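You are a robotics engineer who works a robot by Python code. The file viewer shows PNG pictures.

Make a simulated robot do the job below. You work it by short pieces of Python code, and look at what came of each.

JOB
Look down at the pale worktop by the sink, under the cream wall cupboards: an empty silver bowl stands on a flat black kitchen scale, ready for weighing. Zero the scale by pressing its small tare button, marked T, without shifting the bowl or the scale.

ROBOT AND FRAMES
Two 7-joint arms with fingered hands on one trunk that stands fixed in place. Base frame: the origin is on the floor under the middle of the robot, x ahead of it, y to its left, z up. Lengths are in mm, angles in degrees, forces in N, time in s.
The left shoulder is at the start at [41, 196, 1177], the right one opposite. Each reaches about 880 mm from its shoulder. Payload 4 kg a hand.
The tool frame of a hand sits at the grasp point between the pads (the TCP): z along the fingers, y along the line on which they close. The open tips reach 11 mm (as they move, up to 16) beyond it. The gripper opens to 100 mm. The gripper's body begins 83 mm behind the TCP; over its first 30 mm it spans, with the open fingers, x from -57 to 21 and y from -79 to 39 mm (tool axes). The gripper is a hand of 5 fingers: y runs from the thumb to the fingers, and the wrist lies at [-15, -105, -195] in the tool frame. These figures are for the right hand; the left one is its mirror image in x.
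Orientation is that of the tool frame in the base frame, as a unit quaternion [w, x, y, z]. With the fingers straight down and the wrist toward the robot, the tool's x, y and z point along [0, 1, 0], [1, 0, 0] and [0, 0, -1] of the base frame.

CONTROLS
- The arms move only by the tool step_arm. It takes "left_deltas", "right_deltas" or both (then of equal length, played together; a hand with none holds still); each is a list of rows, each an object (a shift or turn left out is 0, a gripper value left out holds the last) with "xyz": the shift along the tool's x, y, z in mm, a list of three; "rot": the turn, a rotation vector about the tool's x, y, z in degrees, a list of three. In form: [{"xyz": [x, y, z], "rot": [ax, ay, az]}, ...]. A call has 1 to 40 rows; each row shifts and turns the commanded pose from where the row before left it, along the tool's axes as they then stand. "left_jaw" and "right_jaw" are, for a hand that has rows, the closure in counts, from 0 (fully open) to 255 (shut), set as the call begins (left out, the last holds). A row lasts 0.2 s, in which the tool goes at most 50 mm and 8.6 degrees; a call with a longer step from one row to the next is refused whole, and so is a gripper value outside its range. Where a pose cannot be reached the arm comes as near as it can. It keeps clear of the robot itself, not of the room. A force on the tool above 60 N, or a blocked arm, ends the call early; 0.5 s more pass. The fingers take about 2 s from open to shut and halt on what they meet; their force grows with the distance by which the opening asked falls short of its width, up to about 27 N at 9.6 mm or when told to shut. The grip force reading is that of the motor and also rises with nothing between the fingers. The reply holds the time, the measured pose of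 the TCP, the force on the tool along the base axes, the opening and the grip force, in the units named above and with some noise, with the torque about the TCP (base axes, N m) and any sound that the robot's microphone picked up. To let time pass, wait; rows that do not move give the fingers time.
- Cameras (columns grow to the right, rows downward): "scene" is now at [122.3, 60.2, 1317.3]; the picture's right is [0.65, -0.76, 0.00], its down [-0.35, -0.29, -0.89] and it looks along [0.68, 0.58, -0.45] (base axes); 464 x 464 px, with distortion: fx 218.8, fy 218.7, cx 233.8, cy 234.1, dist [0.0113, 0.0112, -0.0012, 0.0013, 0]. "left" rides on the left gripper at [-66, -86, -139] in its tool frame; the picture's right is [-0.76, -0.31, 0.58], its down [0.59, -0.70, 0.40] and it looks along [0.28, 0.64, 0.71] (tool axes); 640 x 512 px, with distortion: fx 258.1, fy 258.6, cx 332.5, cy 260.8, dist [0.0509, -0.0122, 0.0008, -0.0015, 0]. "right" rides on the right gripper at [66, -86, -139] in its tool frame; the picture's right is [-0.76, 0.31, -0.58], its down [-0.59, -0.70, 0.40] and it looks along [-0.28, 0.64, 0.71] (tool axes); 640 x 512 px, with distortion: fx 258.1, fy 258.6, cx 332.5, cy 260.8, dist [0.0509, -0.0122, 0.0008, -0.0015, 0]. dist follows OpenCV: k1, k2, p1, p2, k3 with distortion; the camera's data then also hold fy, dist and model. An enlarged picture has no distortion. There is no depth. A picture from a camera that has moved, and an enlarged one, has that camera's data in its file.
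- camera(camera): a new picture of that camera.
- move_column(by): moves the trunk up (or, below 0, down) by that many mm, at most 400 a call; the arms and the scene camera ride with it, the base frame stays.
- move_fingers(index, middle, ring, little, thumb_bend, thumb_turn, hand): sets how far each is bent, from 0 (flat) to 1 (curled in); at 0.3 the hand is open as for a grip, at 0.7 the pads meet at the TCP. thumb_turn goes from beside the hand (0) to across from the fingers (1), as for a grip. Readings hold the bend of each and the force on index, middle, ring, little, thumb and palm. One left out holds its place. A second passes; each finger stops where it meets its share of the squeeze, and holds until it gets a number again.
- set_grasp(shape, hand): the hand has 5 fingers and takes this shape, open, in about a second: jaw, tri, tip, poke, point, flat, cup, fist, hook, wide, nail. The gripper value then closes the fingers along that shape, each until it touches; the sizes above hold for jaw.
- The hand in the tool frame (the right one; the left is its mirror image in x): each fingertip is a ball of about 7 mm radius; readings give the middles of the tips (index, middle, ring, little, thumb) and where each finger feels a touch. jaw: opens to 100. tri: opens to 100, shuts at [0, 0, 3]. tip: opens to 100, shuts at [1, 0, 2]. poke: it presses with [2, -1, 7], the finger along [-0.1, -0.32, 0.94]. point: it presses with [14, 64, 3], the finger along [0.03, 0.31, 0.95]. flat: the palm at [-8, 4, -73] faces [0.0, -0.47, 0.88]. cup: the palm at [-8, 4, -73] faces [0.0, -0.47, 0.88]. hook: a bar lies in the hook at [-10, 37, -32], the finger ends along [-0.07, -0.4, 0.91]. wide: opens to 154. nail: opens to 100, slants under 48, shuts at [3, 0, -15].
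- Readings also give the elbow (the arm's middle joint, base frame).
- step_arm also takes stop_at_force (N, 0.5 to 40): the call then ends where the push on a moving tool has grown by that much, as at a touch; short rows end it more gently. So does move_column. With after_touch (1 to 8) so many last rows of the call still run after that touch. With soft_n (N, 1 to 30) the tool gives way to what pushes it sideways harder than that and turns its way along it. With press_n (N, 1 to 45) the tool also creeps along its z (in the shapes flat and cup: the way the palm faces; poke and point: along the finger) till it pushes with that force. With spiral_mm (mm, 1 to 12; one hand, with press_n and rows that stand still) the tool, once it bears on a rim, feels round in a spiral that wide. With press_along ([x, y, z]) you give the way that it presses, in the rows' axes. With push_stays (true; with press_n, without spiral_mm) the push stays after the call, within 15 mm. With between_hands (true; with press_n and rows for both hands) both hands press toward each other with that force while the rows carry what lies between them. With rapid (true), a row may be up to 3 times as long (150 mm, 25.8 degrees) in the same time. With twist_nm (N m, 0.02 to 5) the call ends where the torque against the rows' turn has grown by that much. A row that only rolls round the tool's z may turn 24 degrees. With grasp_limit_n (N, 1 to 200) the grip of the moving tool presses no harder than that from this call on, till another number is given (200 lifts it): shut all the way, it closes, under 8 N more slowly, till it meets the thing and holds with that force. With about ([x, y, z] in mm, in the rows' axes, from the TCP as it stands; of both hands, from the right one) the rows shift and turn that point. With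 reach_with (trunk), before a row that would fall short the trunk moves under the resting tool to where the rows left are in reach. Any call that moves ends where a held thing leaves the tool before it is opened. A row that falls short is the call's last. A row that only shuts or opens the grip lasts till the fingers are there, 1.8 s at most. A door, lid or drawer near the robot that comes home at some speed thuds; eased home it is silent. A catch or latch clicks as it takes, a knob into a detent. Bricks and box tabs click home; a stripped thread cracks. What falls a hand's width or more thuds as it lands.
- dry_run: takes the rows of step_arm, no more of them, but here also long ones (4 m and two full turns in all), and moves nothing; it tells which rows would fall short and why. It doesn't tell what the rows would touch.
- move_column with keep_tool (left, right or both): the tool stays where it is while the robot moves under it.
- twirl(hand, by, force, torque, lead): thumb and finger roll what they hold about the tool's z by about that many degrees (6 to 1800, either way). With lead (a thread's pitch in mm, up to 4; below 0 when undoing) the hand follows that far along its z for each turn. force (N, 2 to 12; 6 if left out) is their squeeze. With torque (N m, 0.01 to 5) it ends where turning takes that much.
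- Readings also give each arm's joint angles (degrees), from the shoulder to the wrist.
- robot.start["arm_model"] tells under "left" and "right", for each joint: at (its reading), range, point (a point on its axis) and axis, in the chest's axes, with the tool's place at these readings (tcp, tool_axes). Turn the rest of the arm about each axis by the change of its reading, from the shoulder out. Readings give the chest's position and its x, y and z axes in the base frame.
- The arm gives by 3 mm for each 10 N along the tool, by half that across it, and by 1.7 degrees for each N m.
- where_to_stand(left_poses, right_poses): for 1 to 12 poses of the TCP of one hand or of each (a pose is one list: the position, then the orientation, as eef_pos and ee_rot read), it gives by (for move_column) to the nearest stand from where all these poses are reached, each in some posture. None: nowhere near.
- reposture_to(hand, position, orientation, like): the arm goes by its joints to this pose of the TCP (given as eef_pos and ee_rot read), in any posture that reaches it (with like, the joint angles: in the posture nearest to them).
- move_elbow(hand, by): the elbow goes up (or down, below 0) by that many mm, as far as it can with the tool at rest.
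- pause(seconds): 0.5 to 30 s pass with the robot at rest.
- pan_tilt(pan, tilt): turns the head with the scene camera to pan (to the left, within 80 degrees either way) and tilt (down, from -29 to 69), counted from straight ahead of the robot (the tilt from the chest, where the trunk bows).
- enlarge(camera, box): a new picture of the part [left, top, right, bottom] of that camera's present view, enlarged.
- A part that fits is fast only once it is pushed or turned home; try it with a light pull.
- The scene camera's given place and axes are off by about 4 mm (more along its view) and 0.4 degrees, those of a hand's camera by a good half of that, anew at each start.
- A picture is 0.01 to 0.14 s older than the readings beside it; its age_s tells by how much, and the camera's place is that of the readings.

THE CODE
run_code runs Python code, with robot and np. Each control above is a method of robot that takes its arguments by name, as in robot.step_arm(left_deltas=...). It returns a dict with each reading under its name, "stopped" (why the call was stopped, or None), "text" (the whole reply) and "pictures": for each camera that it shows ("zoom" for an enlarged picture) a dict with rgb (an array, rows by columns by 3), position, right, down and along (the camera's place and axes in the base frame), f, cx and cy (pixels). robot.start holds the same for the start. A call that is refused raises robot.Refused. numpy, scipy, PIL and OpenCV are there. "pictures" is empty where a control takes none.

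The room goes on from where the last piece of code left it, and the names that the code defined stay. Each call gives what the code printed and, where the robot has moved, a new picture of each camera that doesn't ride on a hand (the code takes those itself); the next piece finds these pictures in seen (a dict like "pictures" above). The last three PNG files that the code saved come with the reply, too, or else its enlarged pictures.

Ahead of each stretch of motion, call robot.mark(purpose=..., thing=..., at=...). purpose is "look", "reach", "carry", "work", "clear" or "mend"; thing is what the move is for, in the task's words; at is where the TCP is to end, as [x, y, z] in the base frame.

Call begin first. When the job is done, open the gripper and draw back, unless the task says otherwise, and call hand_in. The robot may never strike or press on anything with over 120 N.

Request:
begin()

```text
The code runs in /workdir/runs/start0.
time_s: 0.0
left_eef_pos: [395.4, 445.4, 1135.0]
left_ee_rot: [0.0, 0.707, 0.707, 0.0]
left_ft_force: [0.0, 0.6, 1.1]
left_moment: [0.0, -0.05, -0.01]
left_grip_width: 99.8
left_grasp_force: 0.1
left_shape: jaw
left_bend: [0.3, 0.3, 0.3, 0.3, 0.3, 0.98]
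left_finger forces: [0.0, 0.1, 0.0, 0.1, 0.0, 0.0]
left_fingertips: [[-5.6, 54.6, -0.6], [10.9, 57.2, 4.3], [27.8, 58.0, 0.2], [43.3, 53.8, -21.1], [0.0, -58.8, 3.4]]
left_joint angles: [16.8, 72.4, 31.6, 117.6, 78.4, -102.8, 18.0]
left_elbow: [85.3, 528.9, 1096.5]
right_eef_pos: [442.2, 90.6, 1185.6]
right_ee_rot: [0.0, 0.706, 0.708, 0.0]
right_ft_force: [0.0, -0.3, 0.2]
right_moment: [0.02, -0.01, -0.01]
right_grip_width: 99.9
right_grasp_force: 0.1
right_shape: jaw
right_bend: [0.3, 0.3, 0.3, 0.3, 0.3, 0.98]
right_finger forces: [0.0, 0.0, 0.1, 0.0, 0.0, 0.0]
right_fingertips: [[5.2, 54.9, 0.0], [-10.5, 57.3, 4.0], [-27.9, 56.5, 0.9], [-43.2, 52.0, -20.6], [-0.6, -57.6, 2.8]]
right_joint angles: [114.7, 11.2, -75.2, 105.2, -103.0, 104.9, -89.8]
right_elbow: [357.1, -234.8, 1302.8]
trunk travel left (down, up): [-375.0, 372.0]
chest position: [21.9, 0.4, 1177.5]
chest axes: [[0.9975, 0.0004, -0.0713], [-0.0005, 1.0, -0.0001], [0.0713, 0.0001, 0.9975]]
head pan, tilt: [40.4, 26.9]
at 0 s; pictures: scene
```

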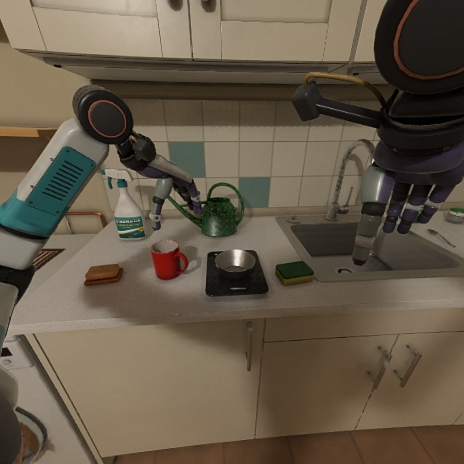

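```python
from PIL import Image
import json
print(robot.start.keys())
p=robot.start['pictures']['scene']
print({k:v for k,v in p.items() if k!='rgb'})
z=robot.enlarge(camera='scene', box=[195,230,280,315])
zs=z['pictures']['zoom']
print({k:v for k,v in zs.items() if k!='rgb'}, zs['rgb'].shape)
Image.fromarray(zs['rgb']).save('z0.png')
l=robot.camera(camera='left'); r=robot.camera(camera='right')
L0=l['pictures']['left']; R0=r['pictures']['right']
Image.fromarray(L0['rgb']).save('l0.png'); Image.fromarray(R0['rgb']).save('r0.png')
print({k:v for k,v in L0.items() if k!='rgb'})
print({k:v for k,v in R0.items() if k!='rgb'})
print(robot.start['arm_model'])
```

```text
dict_keys(['stopped', 'text', 'time_s', 'left_eef_pos', 'left_ee_rot', 'left_ft_force', 'left_moment', 'left_grip_width', 'left_grasp_force', 'left_shape', 'left_bend', 'left_finger forces', 'left_fingertips', 'left_joint angles', 'left_elbow', 'right_eef_pos', 'right_ee_rot', 'right_ft_force', 'right_moment', 'right_grip_width', 'right_grasp_force', 'right_shape', 'right_bend', 'right_finger forces', 'right_fingertips', 'right_joint angles', 'right_elbow', 'trunk travel left (down, up)', 'chest position', 'chest axes', 'head pan, tilt', 'pictures', 'arm_model'])
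{'position': array([ 122.3,   60.2, 1317.3]), 'right': array([ 0.6484, -0.7613,  0.    ]), 'down': array([-0.3451, -0.2938, -0.8914]), 'along': array([ 0.6786,  0.578 , -0.4533]), 'f': 218.8, 'cx': 233.8, 'cy': 234.1, 'fy': 218.7, 'dist': array([ 0.0113,  0.0112, -0.0012,  0.0013,  0.    ]), 'model': 'radial', 'age_s': 0.044}
{'position': array([ 122.3,   60.2, 1317.3]), 'right': array([ 0.6484, -0.7613,  0.    ]), 'down': array([-0.3451, -0.2938, -0.8914]), 'along': array([ 0.6786,  0.578 , -0.4533]), 'f': 1194.6, 'cx': 211.8, 'cy': 22.1, 'age_s': 0.044} (464, 464, 3)
{'position': array([ 309.9,  380.9, 1274.8]), 'right': array([-0.3045, -0.7572, -0.5779]), 'down': array([-0.7032,  0.588 , -0.3999]), 'along': array([ 0.6425,  0.2845, -0.7115]), 'f': 258.1, 'cx': 332.5, 'cy': 260.8, 'fy': 258.6, 'dist': array([ 0.0509, -0.0122,  0.0008, -0.0015,  0.    ]), 'model': 'radial', 'age_s': 0.036}
{'position': array([ 355.4,  155.9, 1324.2]), 'right': array([ 0.3059, -0.7573,  0.5771]), 'down': array([-0.7028, -0.5885, -0.3999]), 'along': array([ 0.6424, -0.2832, -0.7121]), 'f': 258.1, 'cx': 332.5, 'cy': 260.8, 'fy': 258.6, 'dist': array([ 0.0509, -0.0122,  0.0008, -0.0015,  0.    ]), 'model': 'radial', 'age_s': 0.031}
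{'left': {'at': [16.84, 72.41, 31.56, 117.6, 78.43, -102.76, 18.02], 'range': [[-66.0, 170.0], [-23.0, 147.0], [-147.0, 147.0], [2.0, 144.0], [-164.0, 164.0], [-115.0, 115.0], [-172.0, 172.0]], 'point': [[19.8, 125.1, 0.1], [19.8, 196.1, 0.2], [28.8, 294.2, -29.6], [70.2, 528.1, -77.0], [138.2, 525.4, 4.1], [257.5, 460.5, 171.3], [293.7, 460.5, 129.8]], 'axis': [[0.0, -1.0, -0.0001], [0.9571, 0.0, 0.2899], [-0.0876, -0.9533, 0.2891], [0.7364, -0.2574, -0.6257], [-0.554, 0.3015, -0.776], [-0.2328, -0.951, -0.2033], [-0.6572, -0.0003, 0.7537]], 'slides': [False, False, False, False, False, False, False], 'tcp': [376.4, 445.5, -15.7], 'tool_axes': [[-0.0004, 1.0, 0.0], [0.9975, 0.0004, 0.0713], [0.0713, 0.0001, -0.9975]]}, 'right': {'at': [114.66, 11.15, -75.23, 105.18, -103.01, 104.88, -89.78], 'range': [[-66.0, 170.0], [-23.0, 147.0], [-147.0, 147.0], [2.0, 144.0], [-164.0, 164.0], [-115.0, 115.0], [-172.0, 172.0]], 'point': [[19.8, -125.3, 0.1], [19.8, -196.3, 0.1], [111.6, -216.2, 42.3], [327.7, -233.8, 150.1], [336.9, -134.0, 184.0], [299.8, 74.2, 225.3], [336.0, 74.2, 183.9]], 'axis': [[0.0, -1.0, -0.0001], [0.4174, 0.0001, -0.9087], [0.8916, -0.1934, 0.4095], [-0.4484, -0.2503, 0.8581], [-0.1722, 0.9662, 0.1918], [-0.7536, -0.0038, -0.6573], [0.6573, 0.001, -0.7537]], 'slides': [False, False, False, False, False, False, False], 'tcp': [418.7, 89.4, 38.4], 'tool_axes': [[-0.0006, 1.0, 0.0007], [0.9975, 0.0006, 0.0714], [0.0714, 0.0008, -0.9975]]}}
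at 0 s; pictures: z0.png, l0.png, r0.png
```

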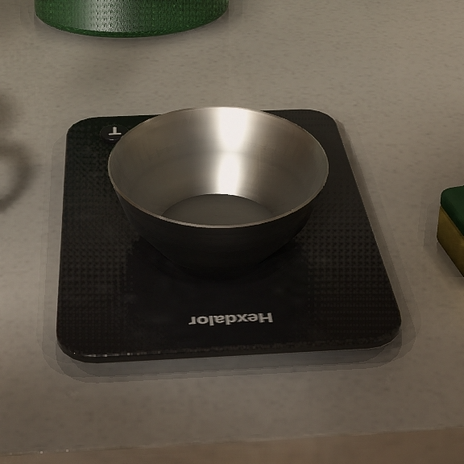

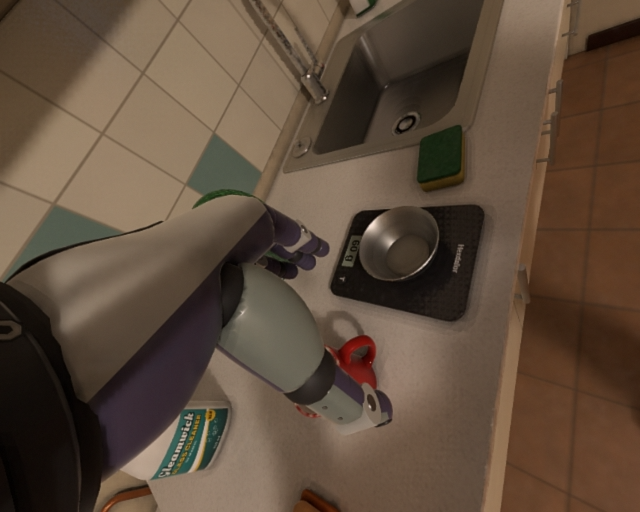

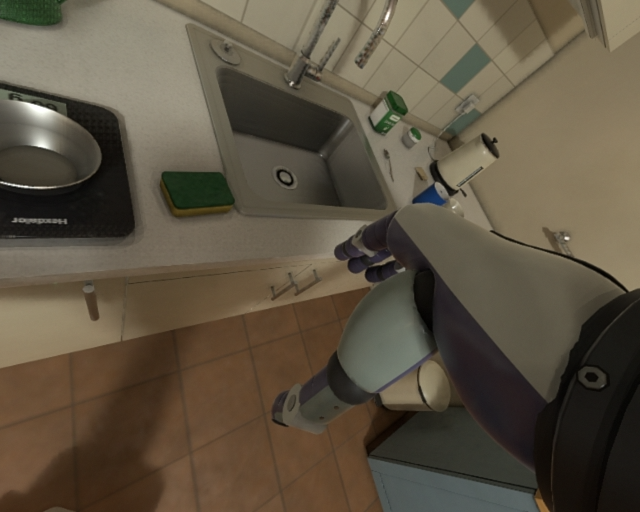

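```python
zl=robot.enlarge(camera='left', box=[320,180,495,335])['pictures']['zoom']
Image.fromarray(zl['rgb']).save('zl.png')
zl2=robot.enlarge(camera='left', box=[315,225,400,310])['pictures']['zoom']
Image.fromarray(zl2['rgb']).save('zl2.png')
zs2=robot.enlarge(camera='scene', box=[200,240,240,280])['pictures']['zoom']
Image.fromarray(zs2['rgb']).save('zs2.png')
for q in (zl,zl2,zs2): print({k:v for k,v in q.items() if k!='rgb'}, q['rgb'].shape)
```

```text
{'position': array([ 309.9,  380.9, 1274.8]), 'right': array([-0.3045, -0.7572, -0.5779]), 'down': array([-0.7032,  0.588 , -0.3999]), 'along': array([ 0.6425,  0.2845, -0.7115]), 'f': 858.2, 'cx': 74.5, 'cy': 266.9, 'age_s': 0.036} (512, 640, 3)
{'position': array([ 309.9,  380.9, 1274.8]), 'right': array([-0.3045, -0.7572, -0.5779]), 'down': array([-0.7032,  0.588 , -0.3999]), 'along': array([ 0.6425,  0.2845, -0.7115]), 'f': 1561.1, 'cx': 169.0, 'cy': 215.8, 'age_s': 0.036} (512, 640, 3)
{'position': array([ 122.3,   60.2, 1317.3]), 'right': array([ 0.6484, -0.7613,  0.    ]), 'down': array([-0.3451, -0.2938, -0.8914]), 'along': array([ 0.6786,  0.578 , -0.4533]), 'f': 2536.9, 'cx': 391.6, 'cy': -68.6, 'age_s': 0.044} (464, 464, 3)
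at 0 s; pictures: zl.png, zl2.png, zs2.png
```

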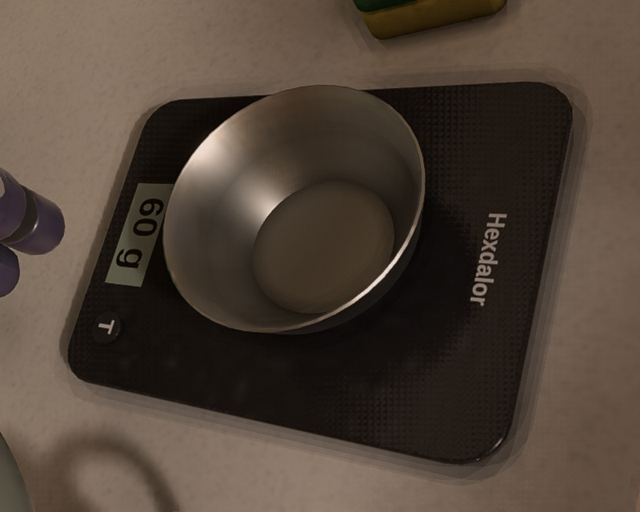

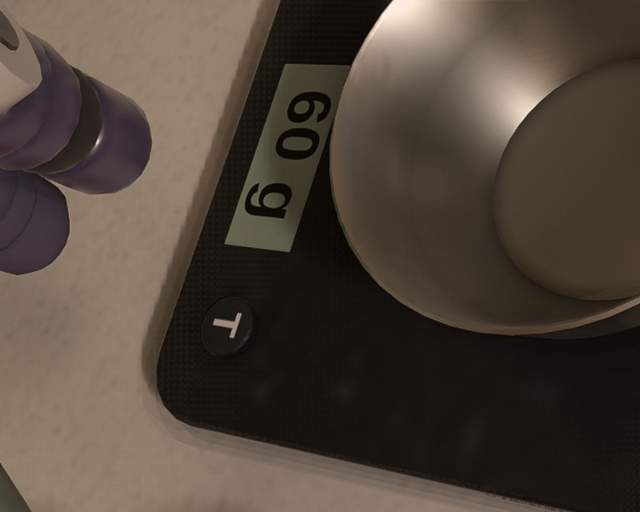

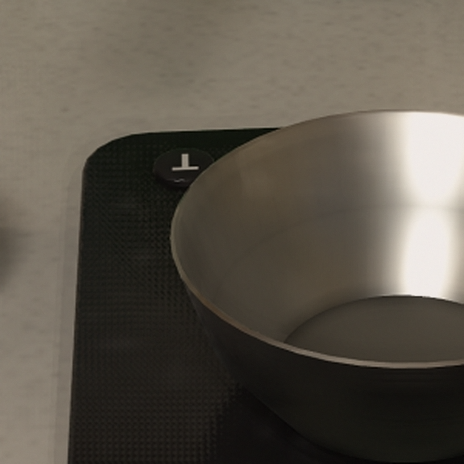

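```python
import cv2
def ray(c,u,v):
    if 'dist' in c:
        K=np.array([[c['f'],0,c['cx']],[0,c['fy'],c['cy']],[0,0,1]])
        x,y=cv2.undistortPoints(np.array([[[u,v]]],float),K,c['dist'])[0,0]
    else:
        x,y=(u-c['cx'])/c['f'],(v-c['cy'])/c['f']
    d=c['along']+x*c['right']+y*c['down']
    return c['position'],d/np.linalg.norm(d)
def tri(*obs):
    A=np.zeros((3,3));b=np.zeros(3);rs=[ray(*o) for o in obs]
    for o,d in rs:
        M=np.eye(3)-np.outer(d,d);A+=M;b+=M@o
    P=np.linalg.solve(A,b)
    return P.round(1),[round(float(np.linalg.norm(np.cross(P-o,d))),1) for o,d in rs]
def onz(c,u,v,z):
    o,d=ray(c,u,v);return (o+d*(z-o[2])/d[2]).round(1)
def proj(c,P):
    d=np.array(P)-c['position'];x=d@c['right']/(d@c['along']);y=d@c['down']/(d@c['along'])
    if 'dist' in c:
        k1,k2,p1,p2,k3=c['dist'];r2=x*x+y*y;g=1+k1*r2+k2*r2*r2
        x,y=x*g+2*p1*x*y+p2*(r2+2*x*x),y*g+p1*(r2+2*y*y)+2*p2*x*y
        return np.array([c['cx']+c['f']*x,c['cy']+c['fy']*y])
    return np.array([c['cx']+c['f']*x,c['cy']+c['f']*y])
print('T',tri((zl2,228,325),(zs2,185,162)))
print('H',tri((zl,496,219),(zs,268,317)))
print('r',tri((zl,478,302),(zs,192,321)))
zr=robot.enlarge(camera='right', box=[0,80,200,250])['pictures']['zoom']
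Image.fromarray(zr['rgb']).save('zr.png')
zs3=robot.enlarge(camera='scene', box=[100,160,280,320])['pictures']['zoom']
Image.fromarray(zs3['rgb']).resize((928,928),Image.LANCZOS).save('zs3.png')
```

```text
T (array([577.1, 522.1, 915.8]), [6.1, 6.1])
H (array([499.7, 339. , 917.3]), [5.4, 5.4])
r (array([473.1, 366.1, 916.6]), [5.4, 5.4])
at 0 s; pictures: zr.png, zs3.png
```

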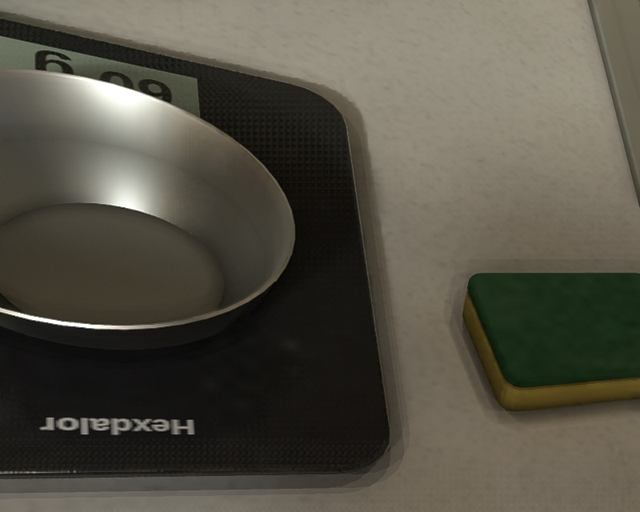

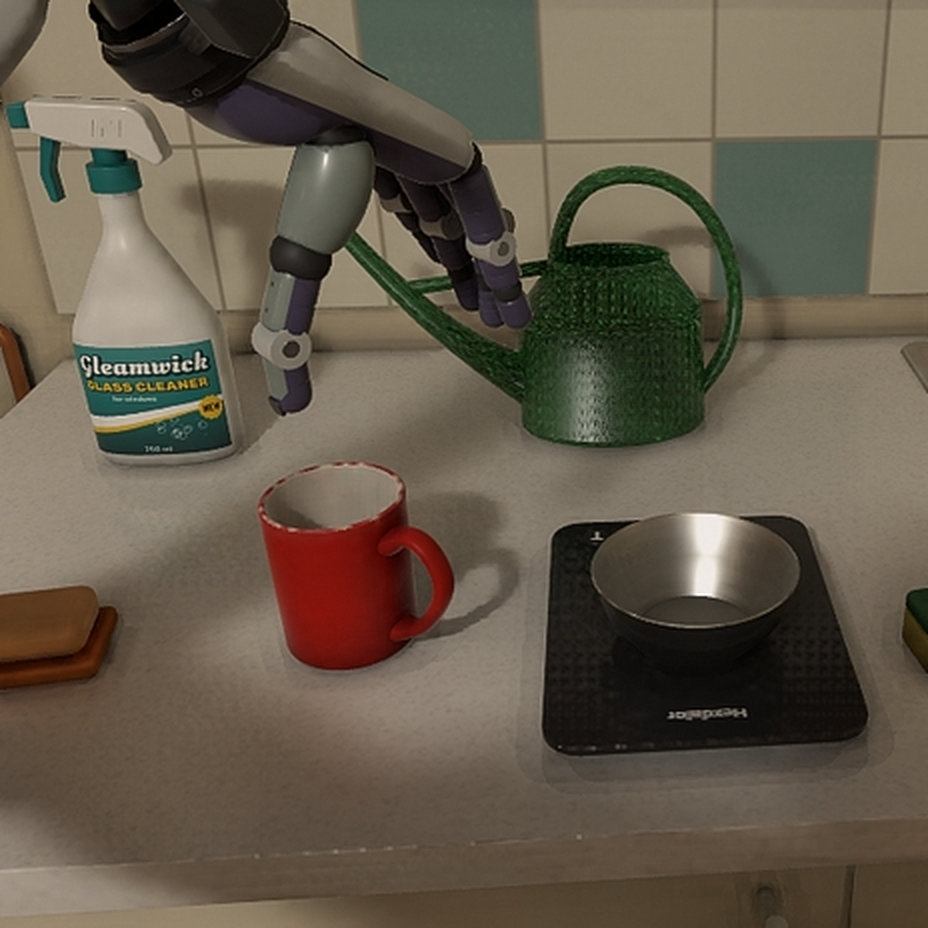

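```python
a=robot.enlarge(camera='right', box=[0,195,85,245])['pictures']['zoom']
b=robot.enlarge(camera='left', box=[425,225,495,295])['pictures']['zoom']
c=robot.enlarge(camera='scene', box=[218,268,258,308])['pictures']['zoom']
Image.fromarray(a['rgb']).save('a.png');Image.fromarray(b['rgb']).save('b.png');Image.fromarray(c['rgb']).save('c.png')
```

```text
at 0 s; pictures: a.png, b.png, c.png
```

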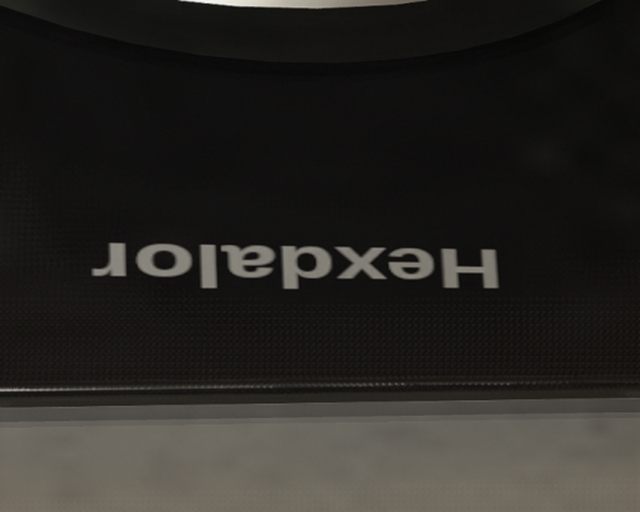

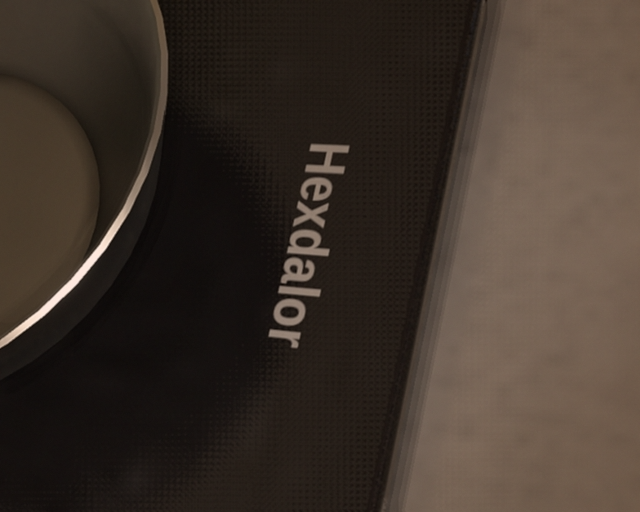

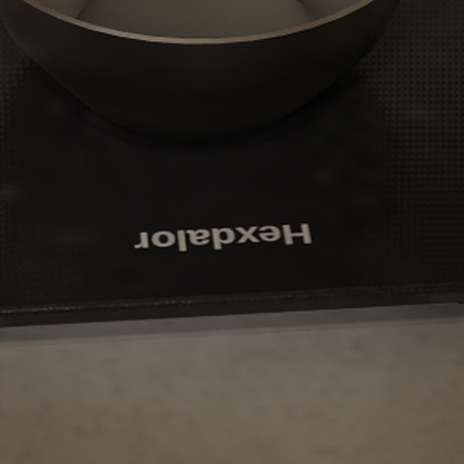

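```python
Ho=[(a,470,268),(b,328,156),(c,297,234)]
lo=[(a,208,265),(b,301,290),(c,183,240)]
for o in (Ho,lo):
    print('all',tri(*o),'LR',tri(o[0],o[1]),'RS',tri(o[0],o[2]),'LS',tri(o[1],o[2]))
print('disp corner',tri((zr,197,78),(zl,138,183)))
for z in (910,915,920,925): print(z,onz(zl2,228,325,z),onz(zs2,185,162,z))
# rim fit
from scipy.optimize import least_squares
rimL=[(164,235),(180,172),(230,118),(320,85),(390,105),(425,180),(400,258),(340,312),(270,332),(200,310)]
rimR=[(0,68),(100,82),(200,122),(270,178),(295,235),(260,292),(200,317),(120,327),(0,310)]
rimS=[(107,168),(140,122),(220,106),(290,122),(328,168),(290,212),(215,228),(140,208)]
def res(x,sets):
    out=[]
    for cam,pts in sets:
        for u,v in pts:
            o,d=ray(cam,u,v);P=o+d*(x[2]-o[2])/d[2]
            out.append(np.hypot(P[0]-x[0],P[1]-x[1])-x[3])
    return out
for sets in ([(zl,rimL),(zr,rimR)],[(zl,rimL),(zr,rimR),(zs,rimS)]):
    s=least_squares(res,[540,420,960,55],args=(sets,));print(s.x.round(1),np.abs(s.fun).max())
for n,(u,v) in dict(FL=(66,372),FR=(155,100),NR=(575,85),NL=(495,470)).items(): print(n,onz(zl,u,v,917))
def s3(u,v): return u/2,v/2
for n,(u,v,z) in dict(mugbase=(350,640,900),mugtop=(333,497,995),mughandle=(452,580,950),canbase=(615,425,900),canfront=(615,446,900),spray=(165,455,900),edge1=(100,868,900),edge2=(900,822,900),wall1=(300,345,900),wall2=(850,335,900)).items(): print(n,onz(zs3,*s3(u,v),z))
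```

```text
all (array([498.9, 339.7, 918.4]), [1.5, 5.6, 6.3]) LR (array([498.1, 337.4, 927.5]), [1.2, 1.2]) RS (array([505.5, 349.2, 902.7]), [1.0, 1.0]) LS (array([498.2, 339.1, 918.4]), [5.9, 5.9])
all (array([479.9, 359. , 917.8]), [1.7, 5.2, 5.9]) LR (array([479.3, 356.5, 926.8]), [0.9, 0.9]) RS (array([485.5, 368.7, 903.1]), [0.8, 0.8]) LS (array([479.2, 358.3, 917.6]), [5.5, 5.5])
disp corner (array([643. , 463.3, 926.1]), [2.1, 2.1])
910 [588.7 523.2 910. ] [575.4 527.7 910. ]
915 [584.9 521.3 915. ] [569.8 522.  915. ]
920 [581.  519.3 920. ] [564.3 516.2 920. ]
925 [577.2 517.4 925. ] [558.7 510.5 925. ]
[537.1 400.9 971.7  58.1] 3.8826015381081334
[542.7 406.3 958.7  59.8] 9.81285492585507
FL [575.1 553.5 917. ]
FR [700.3 432.5 917. ]
NR [537.8 276.3 917. ]
NL [417.3 398.2 917. ]
mugbase [407.3 569.4 900. ]
mugtop [413.3 572.5 995. ]
mughandle [443.5 511.4 950. ]
canbase [718.2 648.  900. ]
canfront [691.2 622.1 900. ]
spray [451.6 879.9 900. ]
edge1 [231.5 511.6 900. ]
edge2 [496.1 244.1 900. ]
wall1 [646.4 997.2 900. ]
wall2 [1010.4  609.3  900. ]
at 0 s; pictures: none, as the robot has not moved
```

```python
from scipy.spatial.transform import Rotation as Rot
def Rq(q): return Rot.from_quat([q[1],q[2],q[3],q[0]])
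st=robot.start
P0=np.array(st['left_eef_pos']);R0_=Rq(st['left_ee_rot'])
print(R0_.as_matrix().round(3))
T=np.array([575.5,516.5,928.5])
tip=np.array([-2,-1,7.])
for h in (45,0):
    goal=T+[0,0,h]-R0_.apply(tip)
    d=R0_.inv().apply(goal-P0)
    print(goal,robot.dry_run(left_deltas=[{'xyz':list(d/8)}]*8)['text'])
```

```text
[[ 0.  1.  0.]
 [ 1.  0.  0.]
 [ 0.  0. -1.]]
[576.5 518.5 980.5] every row is in reach
left fingertips at the last pose, as now bent (base frame): [[632.0, 513.0, 981.0], [634.0, 530.0, 977.0], [635.0, 547.0, 981.0], [631.0, 562.0, 1002.0], [519.0, 518.0, 978.0]]
[576.5 518.5 935.5] every row is in reach
left fingertips at the last pose, as now bent (base frame): [[632.0, 513.0, 936.0], [634.0, 530.0, 932.0], [635.0, 547.0, 936.0], [631.0, 562.0, 957.0], [519.0, 518.0, 933.0]]
at 0 s; pictures: scene
```

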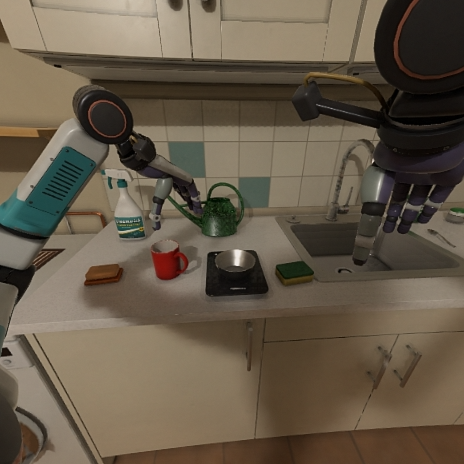

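```python
robot.mark(purpose='reach',thing='tare button T',at=[576.5,518.5,975])
r=robot.set_grasp(shape='poke',hand='left')
print(r['text'])
L1=robot.camera(camera='left')['pictures']['left']
Image.fromarray(L1['rgb']).save('l1.png')
```

```text
time_s: 1.6
left_eef_pos: [395.3, 445.4, 1135.0]
left_ee_rot: [0.0, 0.706, 0.708, 0.0]
left_ft_force: [0.9, -0.1, -0.5]
left_moment: [0.02, 0.01, 0.0]
left_grip_width: 0.3
left_grasp_force: 0.0
left_shape: poke
left_bend: [0.69, 0.89, 0.9, 0.91, 1.0, 0.94]
left_finger forces: [0.0, 0.0, 0.0, 0.0, 0.1, 0.0]
left_fingertips: [[-2.7, 8.1, 2.2], [9.4, -9.8, -29.5], [24.3, -14.3, -34.1], [37.1, -13.0, -39.6], [-11.1, 1.4, -36.2]]
left_joint angles: [16.8, 72.4, 31.6, 117.6, 78.4, -102.8, 18.0]
left_elbow: [85.3, 528.9, 1096.5]
right_eef_pos: [442.1, 90.6, 1185.6]
right_ee_rot: [0.0, 0.706, 0.708, 0.0]
right_ft_force: [0.5, 0.4, 0.1]
right_moment: [0.01, 0.03, 0.0]
right_grip_width: 99.9
right_grasp_force: 0.0
right_shape: jaw
right_bend: [0.3, 0.3, 0.3, 0.3, 0.3, 0.98]
right_finger forces: [0.1, 0.0, 0.0, 0.1, 0.0, 0.1]
right_fingertips: [[5.2, 54.9, 0.0], [-10.5, 57.3, 4.0], [-27.9, 56.5, 0.9], [-43.2, 52.0, -20.6], [-0.6, -57.6, 2.8]]
right_joint angles: [114.7, 11.2, -75.2, 105.2, -103.0, 104.9, -89.8]
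right_elbow: [357.1, -234.8, 1302.8]
trunk travel left (down, up): [-375.0, 372.0]
chest position: [21.8, 0.4, 1177.5]
chest axes: [[0.9975, 0.0004, -0.0713], [-0.0005, 1.0, -0.0001], [0.0713, 0.0001, 0.9975]]
head pan, tilt: [40.4, 26.9]
at 2 s; pictures: scene, l1.png
```

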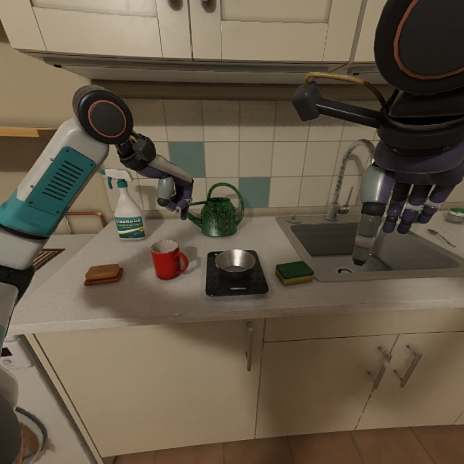

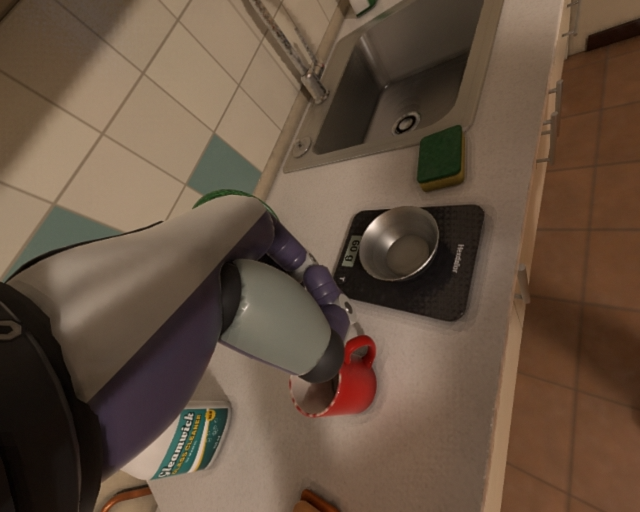

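```python
from PIL import ImageDraw
def show(cam,pts,name,scale=1):
    im=Image.fromarray(cam['rgb']).resize((cam['rgb'].shape[1]*scale,cam['rgb'].shape[0]*scale),Image.LANCZOS);d=ImageDraw.Draw(im)
    for P,col in pts:
        u,v=(proj(cam,P)+0.5)*scale;d.line([u-5,v,u+5,v],fill=col);d.line([u,v-5,u,v+5],fill=col)
    im.save(name)
Pm=np.array(r['left_eef_pos']);Rm=Rq(r['left_ee_rot'])
pts=[(Pm+Rm.apply([-2.7,8.1,2.2]),'lime'),(Pm+Rm.apply([-2,-1,7]),'yellow'),(Pm+Rm.apply([-2.7,8.1,9.2]),'cyan')]
q=robot.enlarge(camera='left',box=[280,250,405,350]);print(q['text'])
show(q['pictures']['zoom'],pts,'a.png')
q=robot.enlarge(camera='scene',box=[145,165,210,230])
show(q['pictures']['zoom'],pts,'b.png',2)
```

```text
5.14 times; it has an f, cx and cy of its own
at 2 s; pictures: a.png, b.png
```

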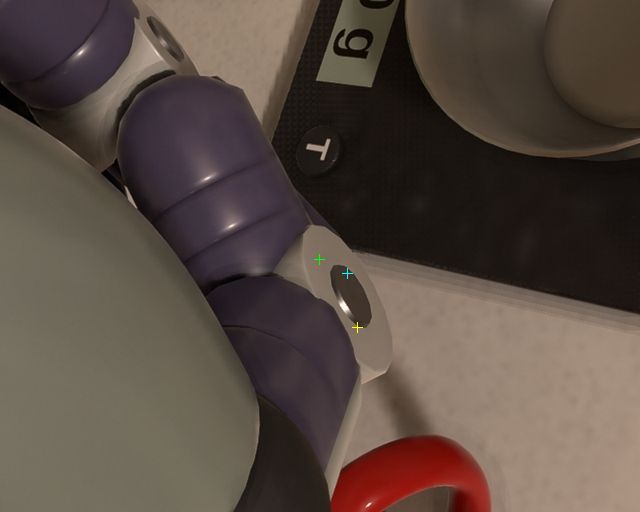

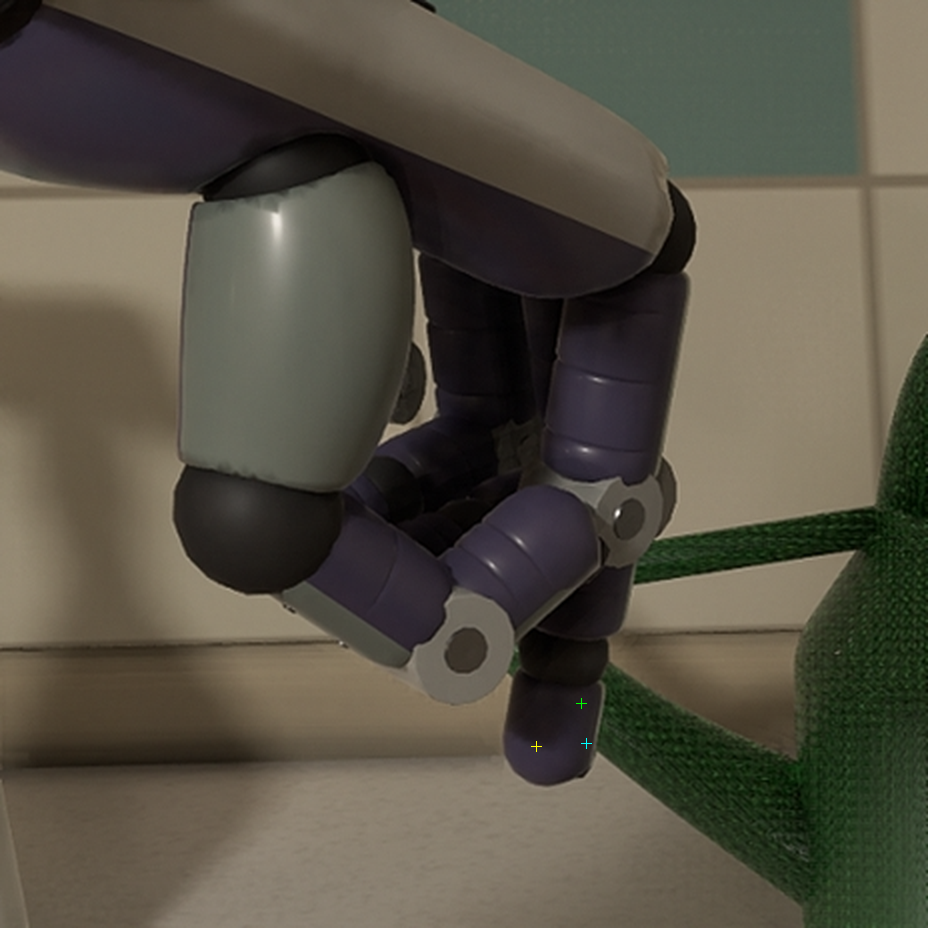

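```python
cmdP=P0.copy();cmdR=R0_
def path_rows(pts):
    global cmdP
    rows=[];p=cmdP
    for q in pts:
        rows.append({'xyz':[float(x) for x in cmdR.inv().apply(q-p)]});p=q
    return rows,p
def bez(a,m,b,n):
    t=np.arange(1,n+1)/n;s=t*t*(3-2*t)
    return [(1-u)**2*a+2*u*(1-u)*m+u*u*b for u in s]
tipc=np.array([-2.7,8.1,2.2])
goal=T+[0,0,45+7]-cmdR.apply(tipc)
rows,end=path_rows(bez(cmdP,np.array([goal[0]-15,goal[1]-6,1085]),goal,11))
print(goal,[round(np.linalg.norm(x['xyz'])) for x in rows])
robot.mark(purpose='reach',thing='tare button T',at=[float(x) for x in goal])
r=robot.step_arm(left_deltas=rows);cmdP=end
print(r['text'])
L2=robot.camera(camera='left')['pictures']['left']
Image.fromarray(L2['rgb']).save('l2.png')
u,v=proj(L2,T)
zl3=robot.enlarge(camera='left',box=[int(u-53),int(v-43),int(u+54),int(v+43)])['pictures']['zoom']
show(zl3,[(T,'lime')],'a.png')
zs4=robot.enlarge(camera='scene',box=[190,212,250,272])['pictures']['zoom']
show(zs4,[(T,'lime'),(np.array(r['left_eef_pos'])+Rq(r['left_ee_rot']).apply(r['left_fingertips'][0]),'cyan')],'b.png',2)
```

```text
[567.4 519.2 982.7] [8, 22, 31, 35, 35, 33, 29, 25, 20, 13, 5]
time_s: 4.2
left_eef_pos: [569.5, 517.0, 981.9]
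left_ee_rot: [0.0, 0.707, 0.707, 0.0]
left_ft_force: [0.7, 1.1, -0.3]
left_moment: [0.0, -0.01, 0.02]
left_grip_width: 0.3
left_grasp_force: 0.1
left_shape: poke
left_bend: [0.72, 0.91, 0.94, 0.96, 1.0, 1.0]
left_finger forces: [0.0, 0.0, 0.0, 0.0, 0.1, 0.0]
left_fingertips: [[-3.3, 2.6, -0.3], [8.5, -10.7, -31.4], [23.7, -17.1, -40.9], [34.1, -15.0, -49.3], [-6.6, -3.5, -39.0]]
left_joint angles: [43.6, 63.4, -14.9, 81.5, 64.6, -75.4, -1.0]
left_elbow: [168.1, 502.1, 1069.7]
right_eef_pos: [441.5, 90.4, 1185.7]
right_ee_rot: [0.0, 0.706, 0.708, 0.0]
right_ft_force: [-0.7, 0.2, 0.2]
right_moment: [0.06, 0.0, 0.04]
right_grip_width: 99.9
right_grasp_force: 0.0
right_shape: jaw
right_bend: [0.3, 0.3, 0.3, 0.3, 0.3, 0.98]
right_finger forces: [0.0, 0.1, 0.0, 0.1, 0.1, 0.0]
right_fingertips: [[5.2, 54.9, 0.0], [-10.5, 57.3, 4.0], [-27.9, 56.5, 0.9], [-43.2, 52.0, -20.6], [-0.6, -57.6, 2.8]]
right_joint angles: [114.9, 11.1, -75.0, 105.0, -102.8, 105.0, -89.9]
right_elbow: [356.9, -235.7, 1303.5]
left joints allow a turn about the tool's z of: [70.0, -90.0]
trunk travel left (down, up): [-375.0, 372.0]
chest position: [22.3, 0.3, 1176.0]
chest axes: [[0.9974, -0.0005, -0.0727], [0.0005, 1.0, -0.0001], [0.0727, 0.0, 0.9974]]
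head pan, tilt: [40.4, 26.9]
at 4 s; pictures: scene, l2.png, a.png, b.png
```

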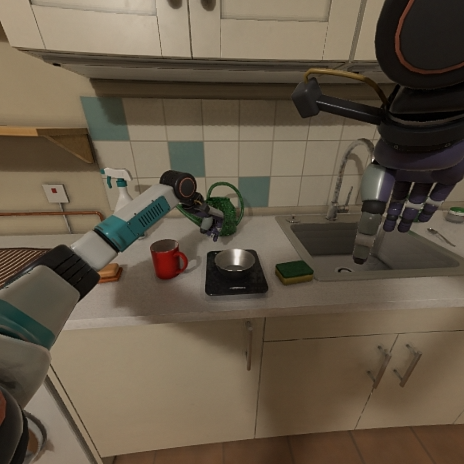

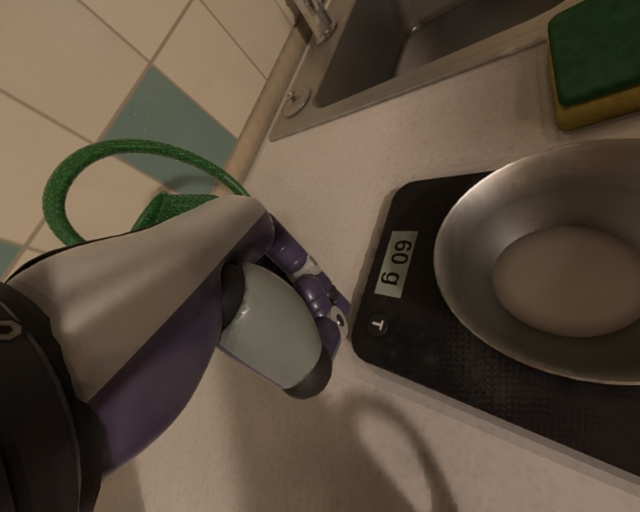

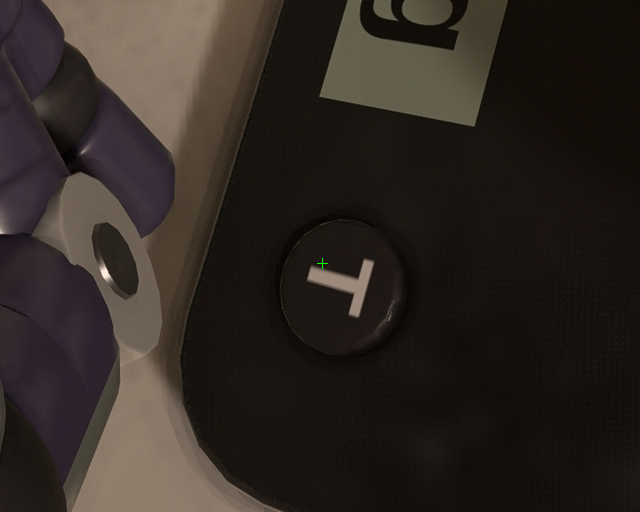

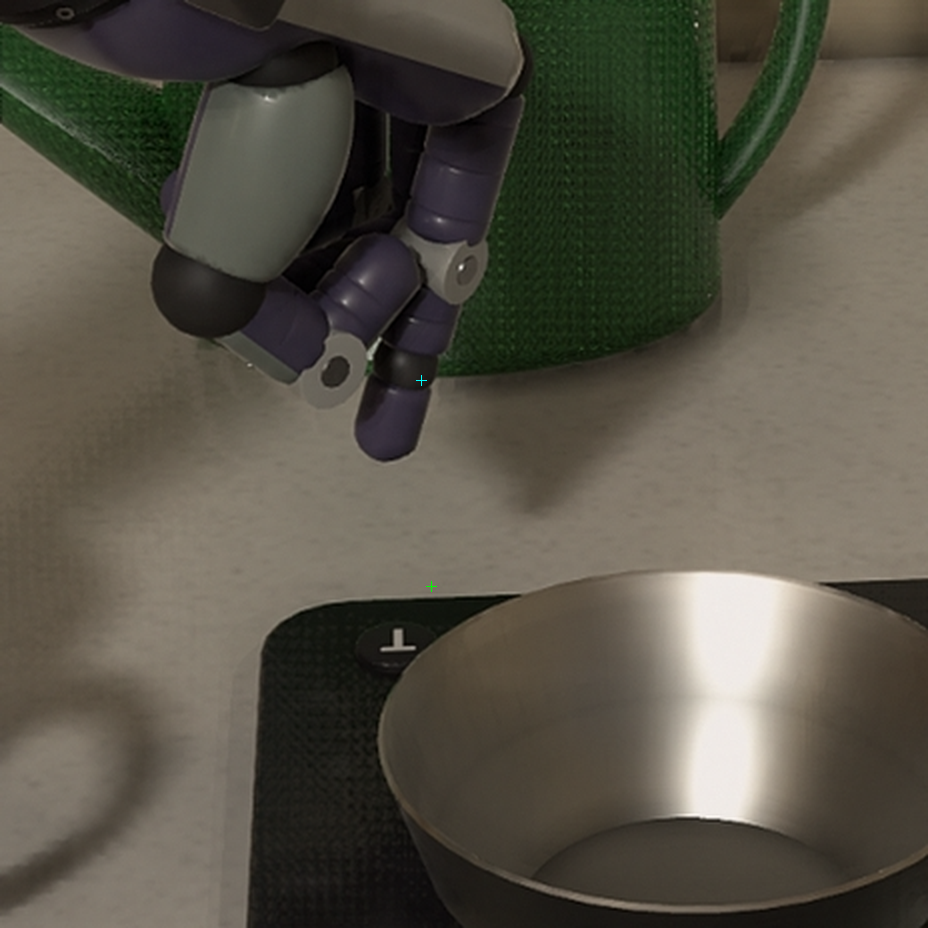

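```python
print('T',tri((zl2,228,325),(zl3,341,287)))
print('disp c1',tri((zl2,225,244),(zl3,320,96)))
print('disp c2',tri((zl2,290,251),(zl3,475,126)))
for z in (922,925,928,931): print(z,onz(zl3,341,287,z), 'dia',np.linalg.norm(onz(zl3,281,287,z)-onz(zl3,401,287,z)))
q=robot.enlarge(camera='left',box=[345,215,452,301]);zl4=q['pictures']['zoom']
Image.fromarray(zl4['rgb']).save('a.png')
print(q.keys()); print(zl3['position'],zl4['position'],L2['position'], L2['position']-Rq(r['left_ee_rot']).apply([-66,-86,-139]))
print(L0['position']-R0_.apply([-66,-86,-139]))
# scene: offset of fingertip seen vs. predicted
tipW=np.array(r['left_eef_pos'])+Rq(r['left_ee_rot']).apply(r['left_fingertips'][0]);print(tipW)
off=np.array([386,430])/2-proj(zs4,tipW);print(off)
print(tri((zs4,398/2-off[0],643/2-off[1]),(zl3,341,287)))
```

```text
T (array([565.9, 511.7, 939.9]), [0.1, 0.1])
disp c1 (array([591.8, 503. , 937.9]), [0.0, 0.0])
disp c2 (array([575.6, 486.5, 937.5]), [0.2, 0.2])
922 [573.9 517.6 922. ] dia 18.710692130436993
925 [572.6 516.7 925. ] dia 18.350476833041736
928 [571.2 515.7 928. ] dia 18.16177304119837
931 [569.9 514.7 931. ] dia 17.938784797192977
dict_keys(['stopped', 'text', '5.98 times; it has an f, cx and cy of its own', 'pictures'])
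[ 483.2  452.7 1122.2] [ 483.2  452.7 1122.2] [ 483.2  452.7 1122.2] [569.2 518.7 983.2]
[ 395.9  446.9 1135.8]
[572.1 513.7 982.2]
[-17.34059453  25.23449083]
(array([572. , 514.6, 928.9]), [1.4, 1.4])
at 4 s; pictures: a.png
```

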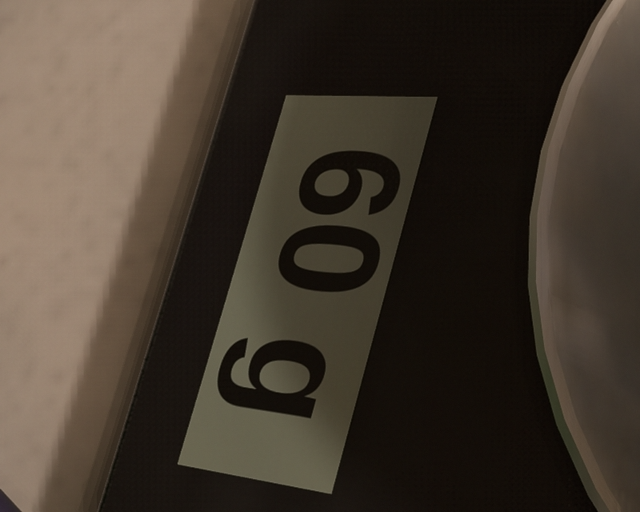

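```python
zs5=robot.enlarge(camera='scene',box=[145,165,210,230])['pictures']['zoom']
sc0=dict(zs2); sc0.update(f=218.8*464/65,cx=(233.8+0.5-145)*464/65-0.5,cy=(234.1+0.5-165)*464/65-0.5)
print(zs5['f'],zs5['cx'],zs5['cy'],sc0['f'],sc0['cx'],sc0['cy'])
sc0.update(f=zs5['f'],cx=zs5['cx'],cy=zs5['cy'])
obs={ # name: list of (group,cam,u,v)
'T':[('L',zl2,228,325),('L',zl3,341,287),('S',zs2,185,162),('S',zs4,199,321.5)],
'c1':[('L',zl2,225,244),('L',zl3,320,96),('L',zl4,178,464)],
'c2':[('L',zl2,290,251),('L',zl3,475,126),('L',zl4,332,493)],
'c3':[('L',zl2,285,64),('L',zl4,286,95),('R',zr,197,78)],
'H':[('R',a,470,268),('L',b,328,156),('S',c,297,234)],
'l':[('R',a,208,265),('L',b,301,290),('S',c,183,240)]}
names=list(obs)
fix=[('S',zs4,193,215,tipW),('S',sc0,274,370,Pm+Rm.apply([-2.7,8.1,2.2])),]
def adj(cam,e):
    B=np.array([cam['right'],cam['down'],cam['along']]).T
    B2=B@Rot.from_rotvec(np.radians(e[3:])).as_matrix()
    o=dict(cam);o.update(position=cam['position']+B@e[:3],right=B2[:,0],down=B2[:,1],along=B2[:,2]);return o
def f(x,sig=0.6):
    E=dict(L=x[0:6],R=x[6:12],S=x[12:18]);out=[]
    for g,(sp,sr) in dict(L=(2,0.25),R=(2,0.25),S=(4,0.45)).items(): out+=list(E[g][:3]/sp)+list(E[g][3:]/sr)
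    X=x[18:].reshape(-1,3)
    for n,P in zip(names,X):
        for g,cam,u,v in obs[n]:
            cc=adj(cam,E[g]);dist=(P-cc['position'])@cc['along']
            out+=list((proj(cc,P)-[u,v])/cam['f']*dist/sig)
    for g,cam,u,v,P in fix:
        cc=adj(cam,E[g]);dist=(P-cc['position'])@cc['along']
        out+=list((proj(cc,P)-[u,v])/cam['f']*dist/1.5)
    z=X[1:,2];out+=list((z-z.mean())/0.4)
    return np.array(out)
x0=np.r_[np.zeros(18),np.array([tri(*[o[1:] for o in obs[n]])[0] for n in names]).ravel()]
s=least_squares(f,x0)
print(s.x[:18].reshape(3,6).round(2));print(dict(zip(names,s.x[18:].reshape(-1,3).round(1))));print(s.fun.round(1))
print(np.sqrt(np.diag(np.linalg.inv(s.jac.T@s.jac)))[18:21])
```

```text
1563.3 634.0 492.7 1561.8953846153847 636.9646153846154 496.33692307692303
[[ 2.09 -1.11  1.38 -0.21  0.21  0.09]
 [ 0.23  0.3  -0.41  0.1  -0.06 -0.05]
 [ 2.64 -2.49  2.25  0.62  0.24 -0.19]]
{'T': array([568.9, 511.5, 931.7]), 'c1': array([595.4, 502.7, 929.5]), 'c2': array([578.5, 485.7, 929.5]), 'c3': array([637.9, 460.2, 929.4]), 'H': array([495.8, 336.4, 929.5]), 'l': array([477. , 355. , 929.5])}
[ 1.  -0.6  0.7 -0.8  0.9  0.4  0.1  0.1 -0.2  0.4 -0.2 -0.2  0.7 -0.6
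  0.6  1.4  0.5 -0.4 -0.1  0.2  0.2 -0.6 -0.1  0.7 -0.3 -0.7 -0.   0.
  0.   0.   0.  -0.1  0.1  0.3 -0.  -0.2 -0.  -0.1  0.3 -0.2 -0.1 -0.
 -0.1 -0.2  0.2  0.1  0.   0.5  0.2 -0.2  0.   0.2 -0.1 -0.1 -0.1 -0.1
  1.  -0.4  0.   0.8  0.   0.  -0.1  0.1  0. ]
[1.99313435 1.99432307 2.37833164]
at 4 s; pictures: 027_zoom.png
```

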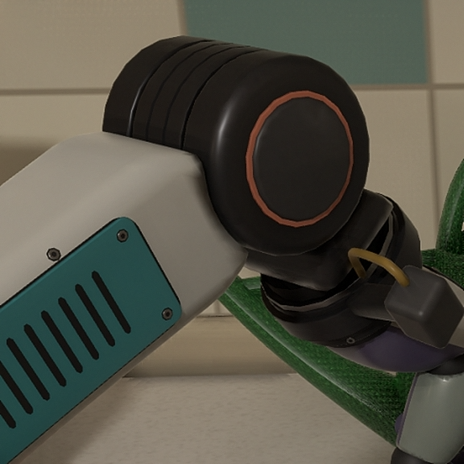

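```python
T=np.array([569.3,512.2,931.5])
def tipw(r): return np.array(r['left_eef_pos'])+Rq(r['left_ee_rot']).apply(r['left_fingertips'][0])
d=T+[0,0,7+10]-tipw(r)
goal=cmdP+d;print(d,goal)
rows,end=path_rows(bez(cmdP,np.array([goal[0],goal[1],cmdP[2]-15]),goal,4))
robot.mark(purpose='reach',thing='tare button T',at=[float(x) for x in goal])
r=robot.step_arm(left_deltas=rows);cmdP=end
print(r['stopped'],r['left_eef_pos'],r['left_ee_rot'],r['left_ft_force'],r['left_fingertips'][0],tipw(r))
zl5=robot.enlarge(camera='left',box=[300,262,407,348])['pictures']['zoom']
show(adj(zl5,s.x[:6]),[(T,'lime'),(tipw(r),'cyan')],'a.png')
zs6=robot.enlarge(camera='scene',box=[195,225,240,270])['pictures']['zoom']
show(adj(zs6,s.x[12:18]),[(T,'lime'),(tipw(r),'cyan')],'b.png',2)
```

```text
[ -2.8  -1.5 -33.7] [564.6 517.7 949. ]
None [568.5, 517.8, 950.2] [0.0, 0.707, 0.707, 0.0] [0.5, -0.7, 0.2] [-3.3, 2.6, -0.3] [571.1 514.5 950.5]
at 6 s; pictures: scene, a.png, b.png
```

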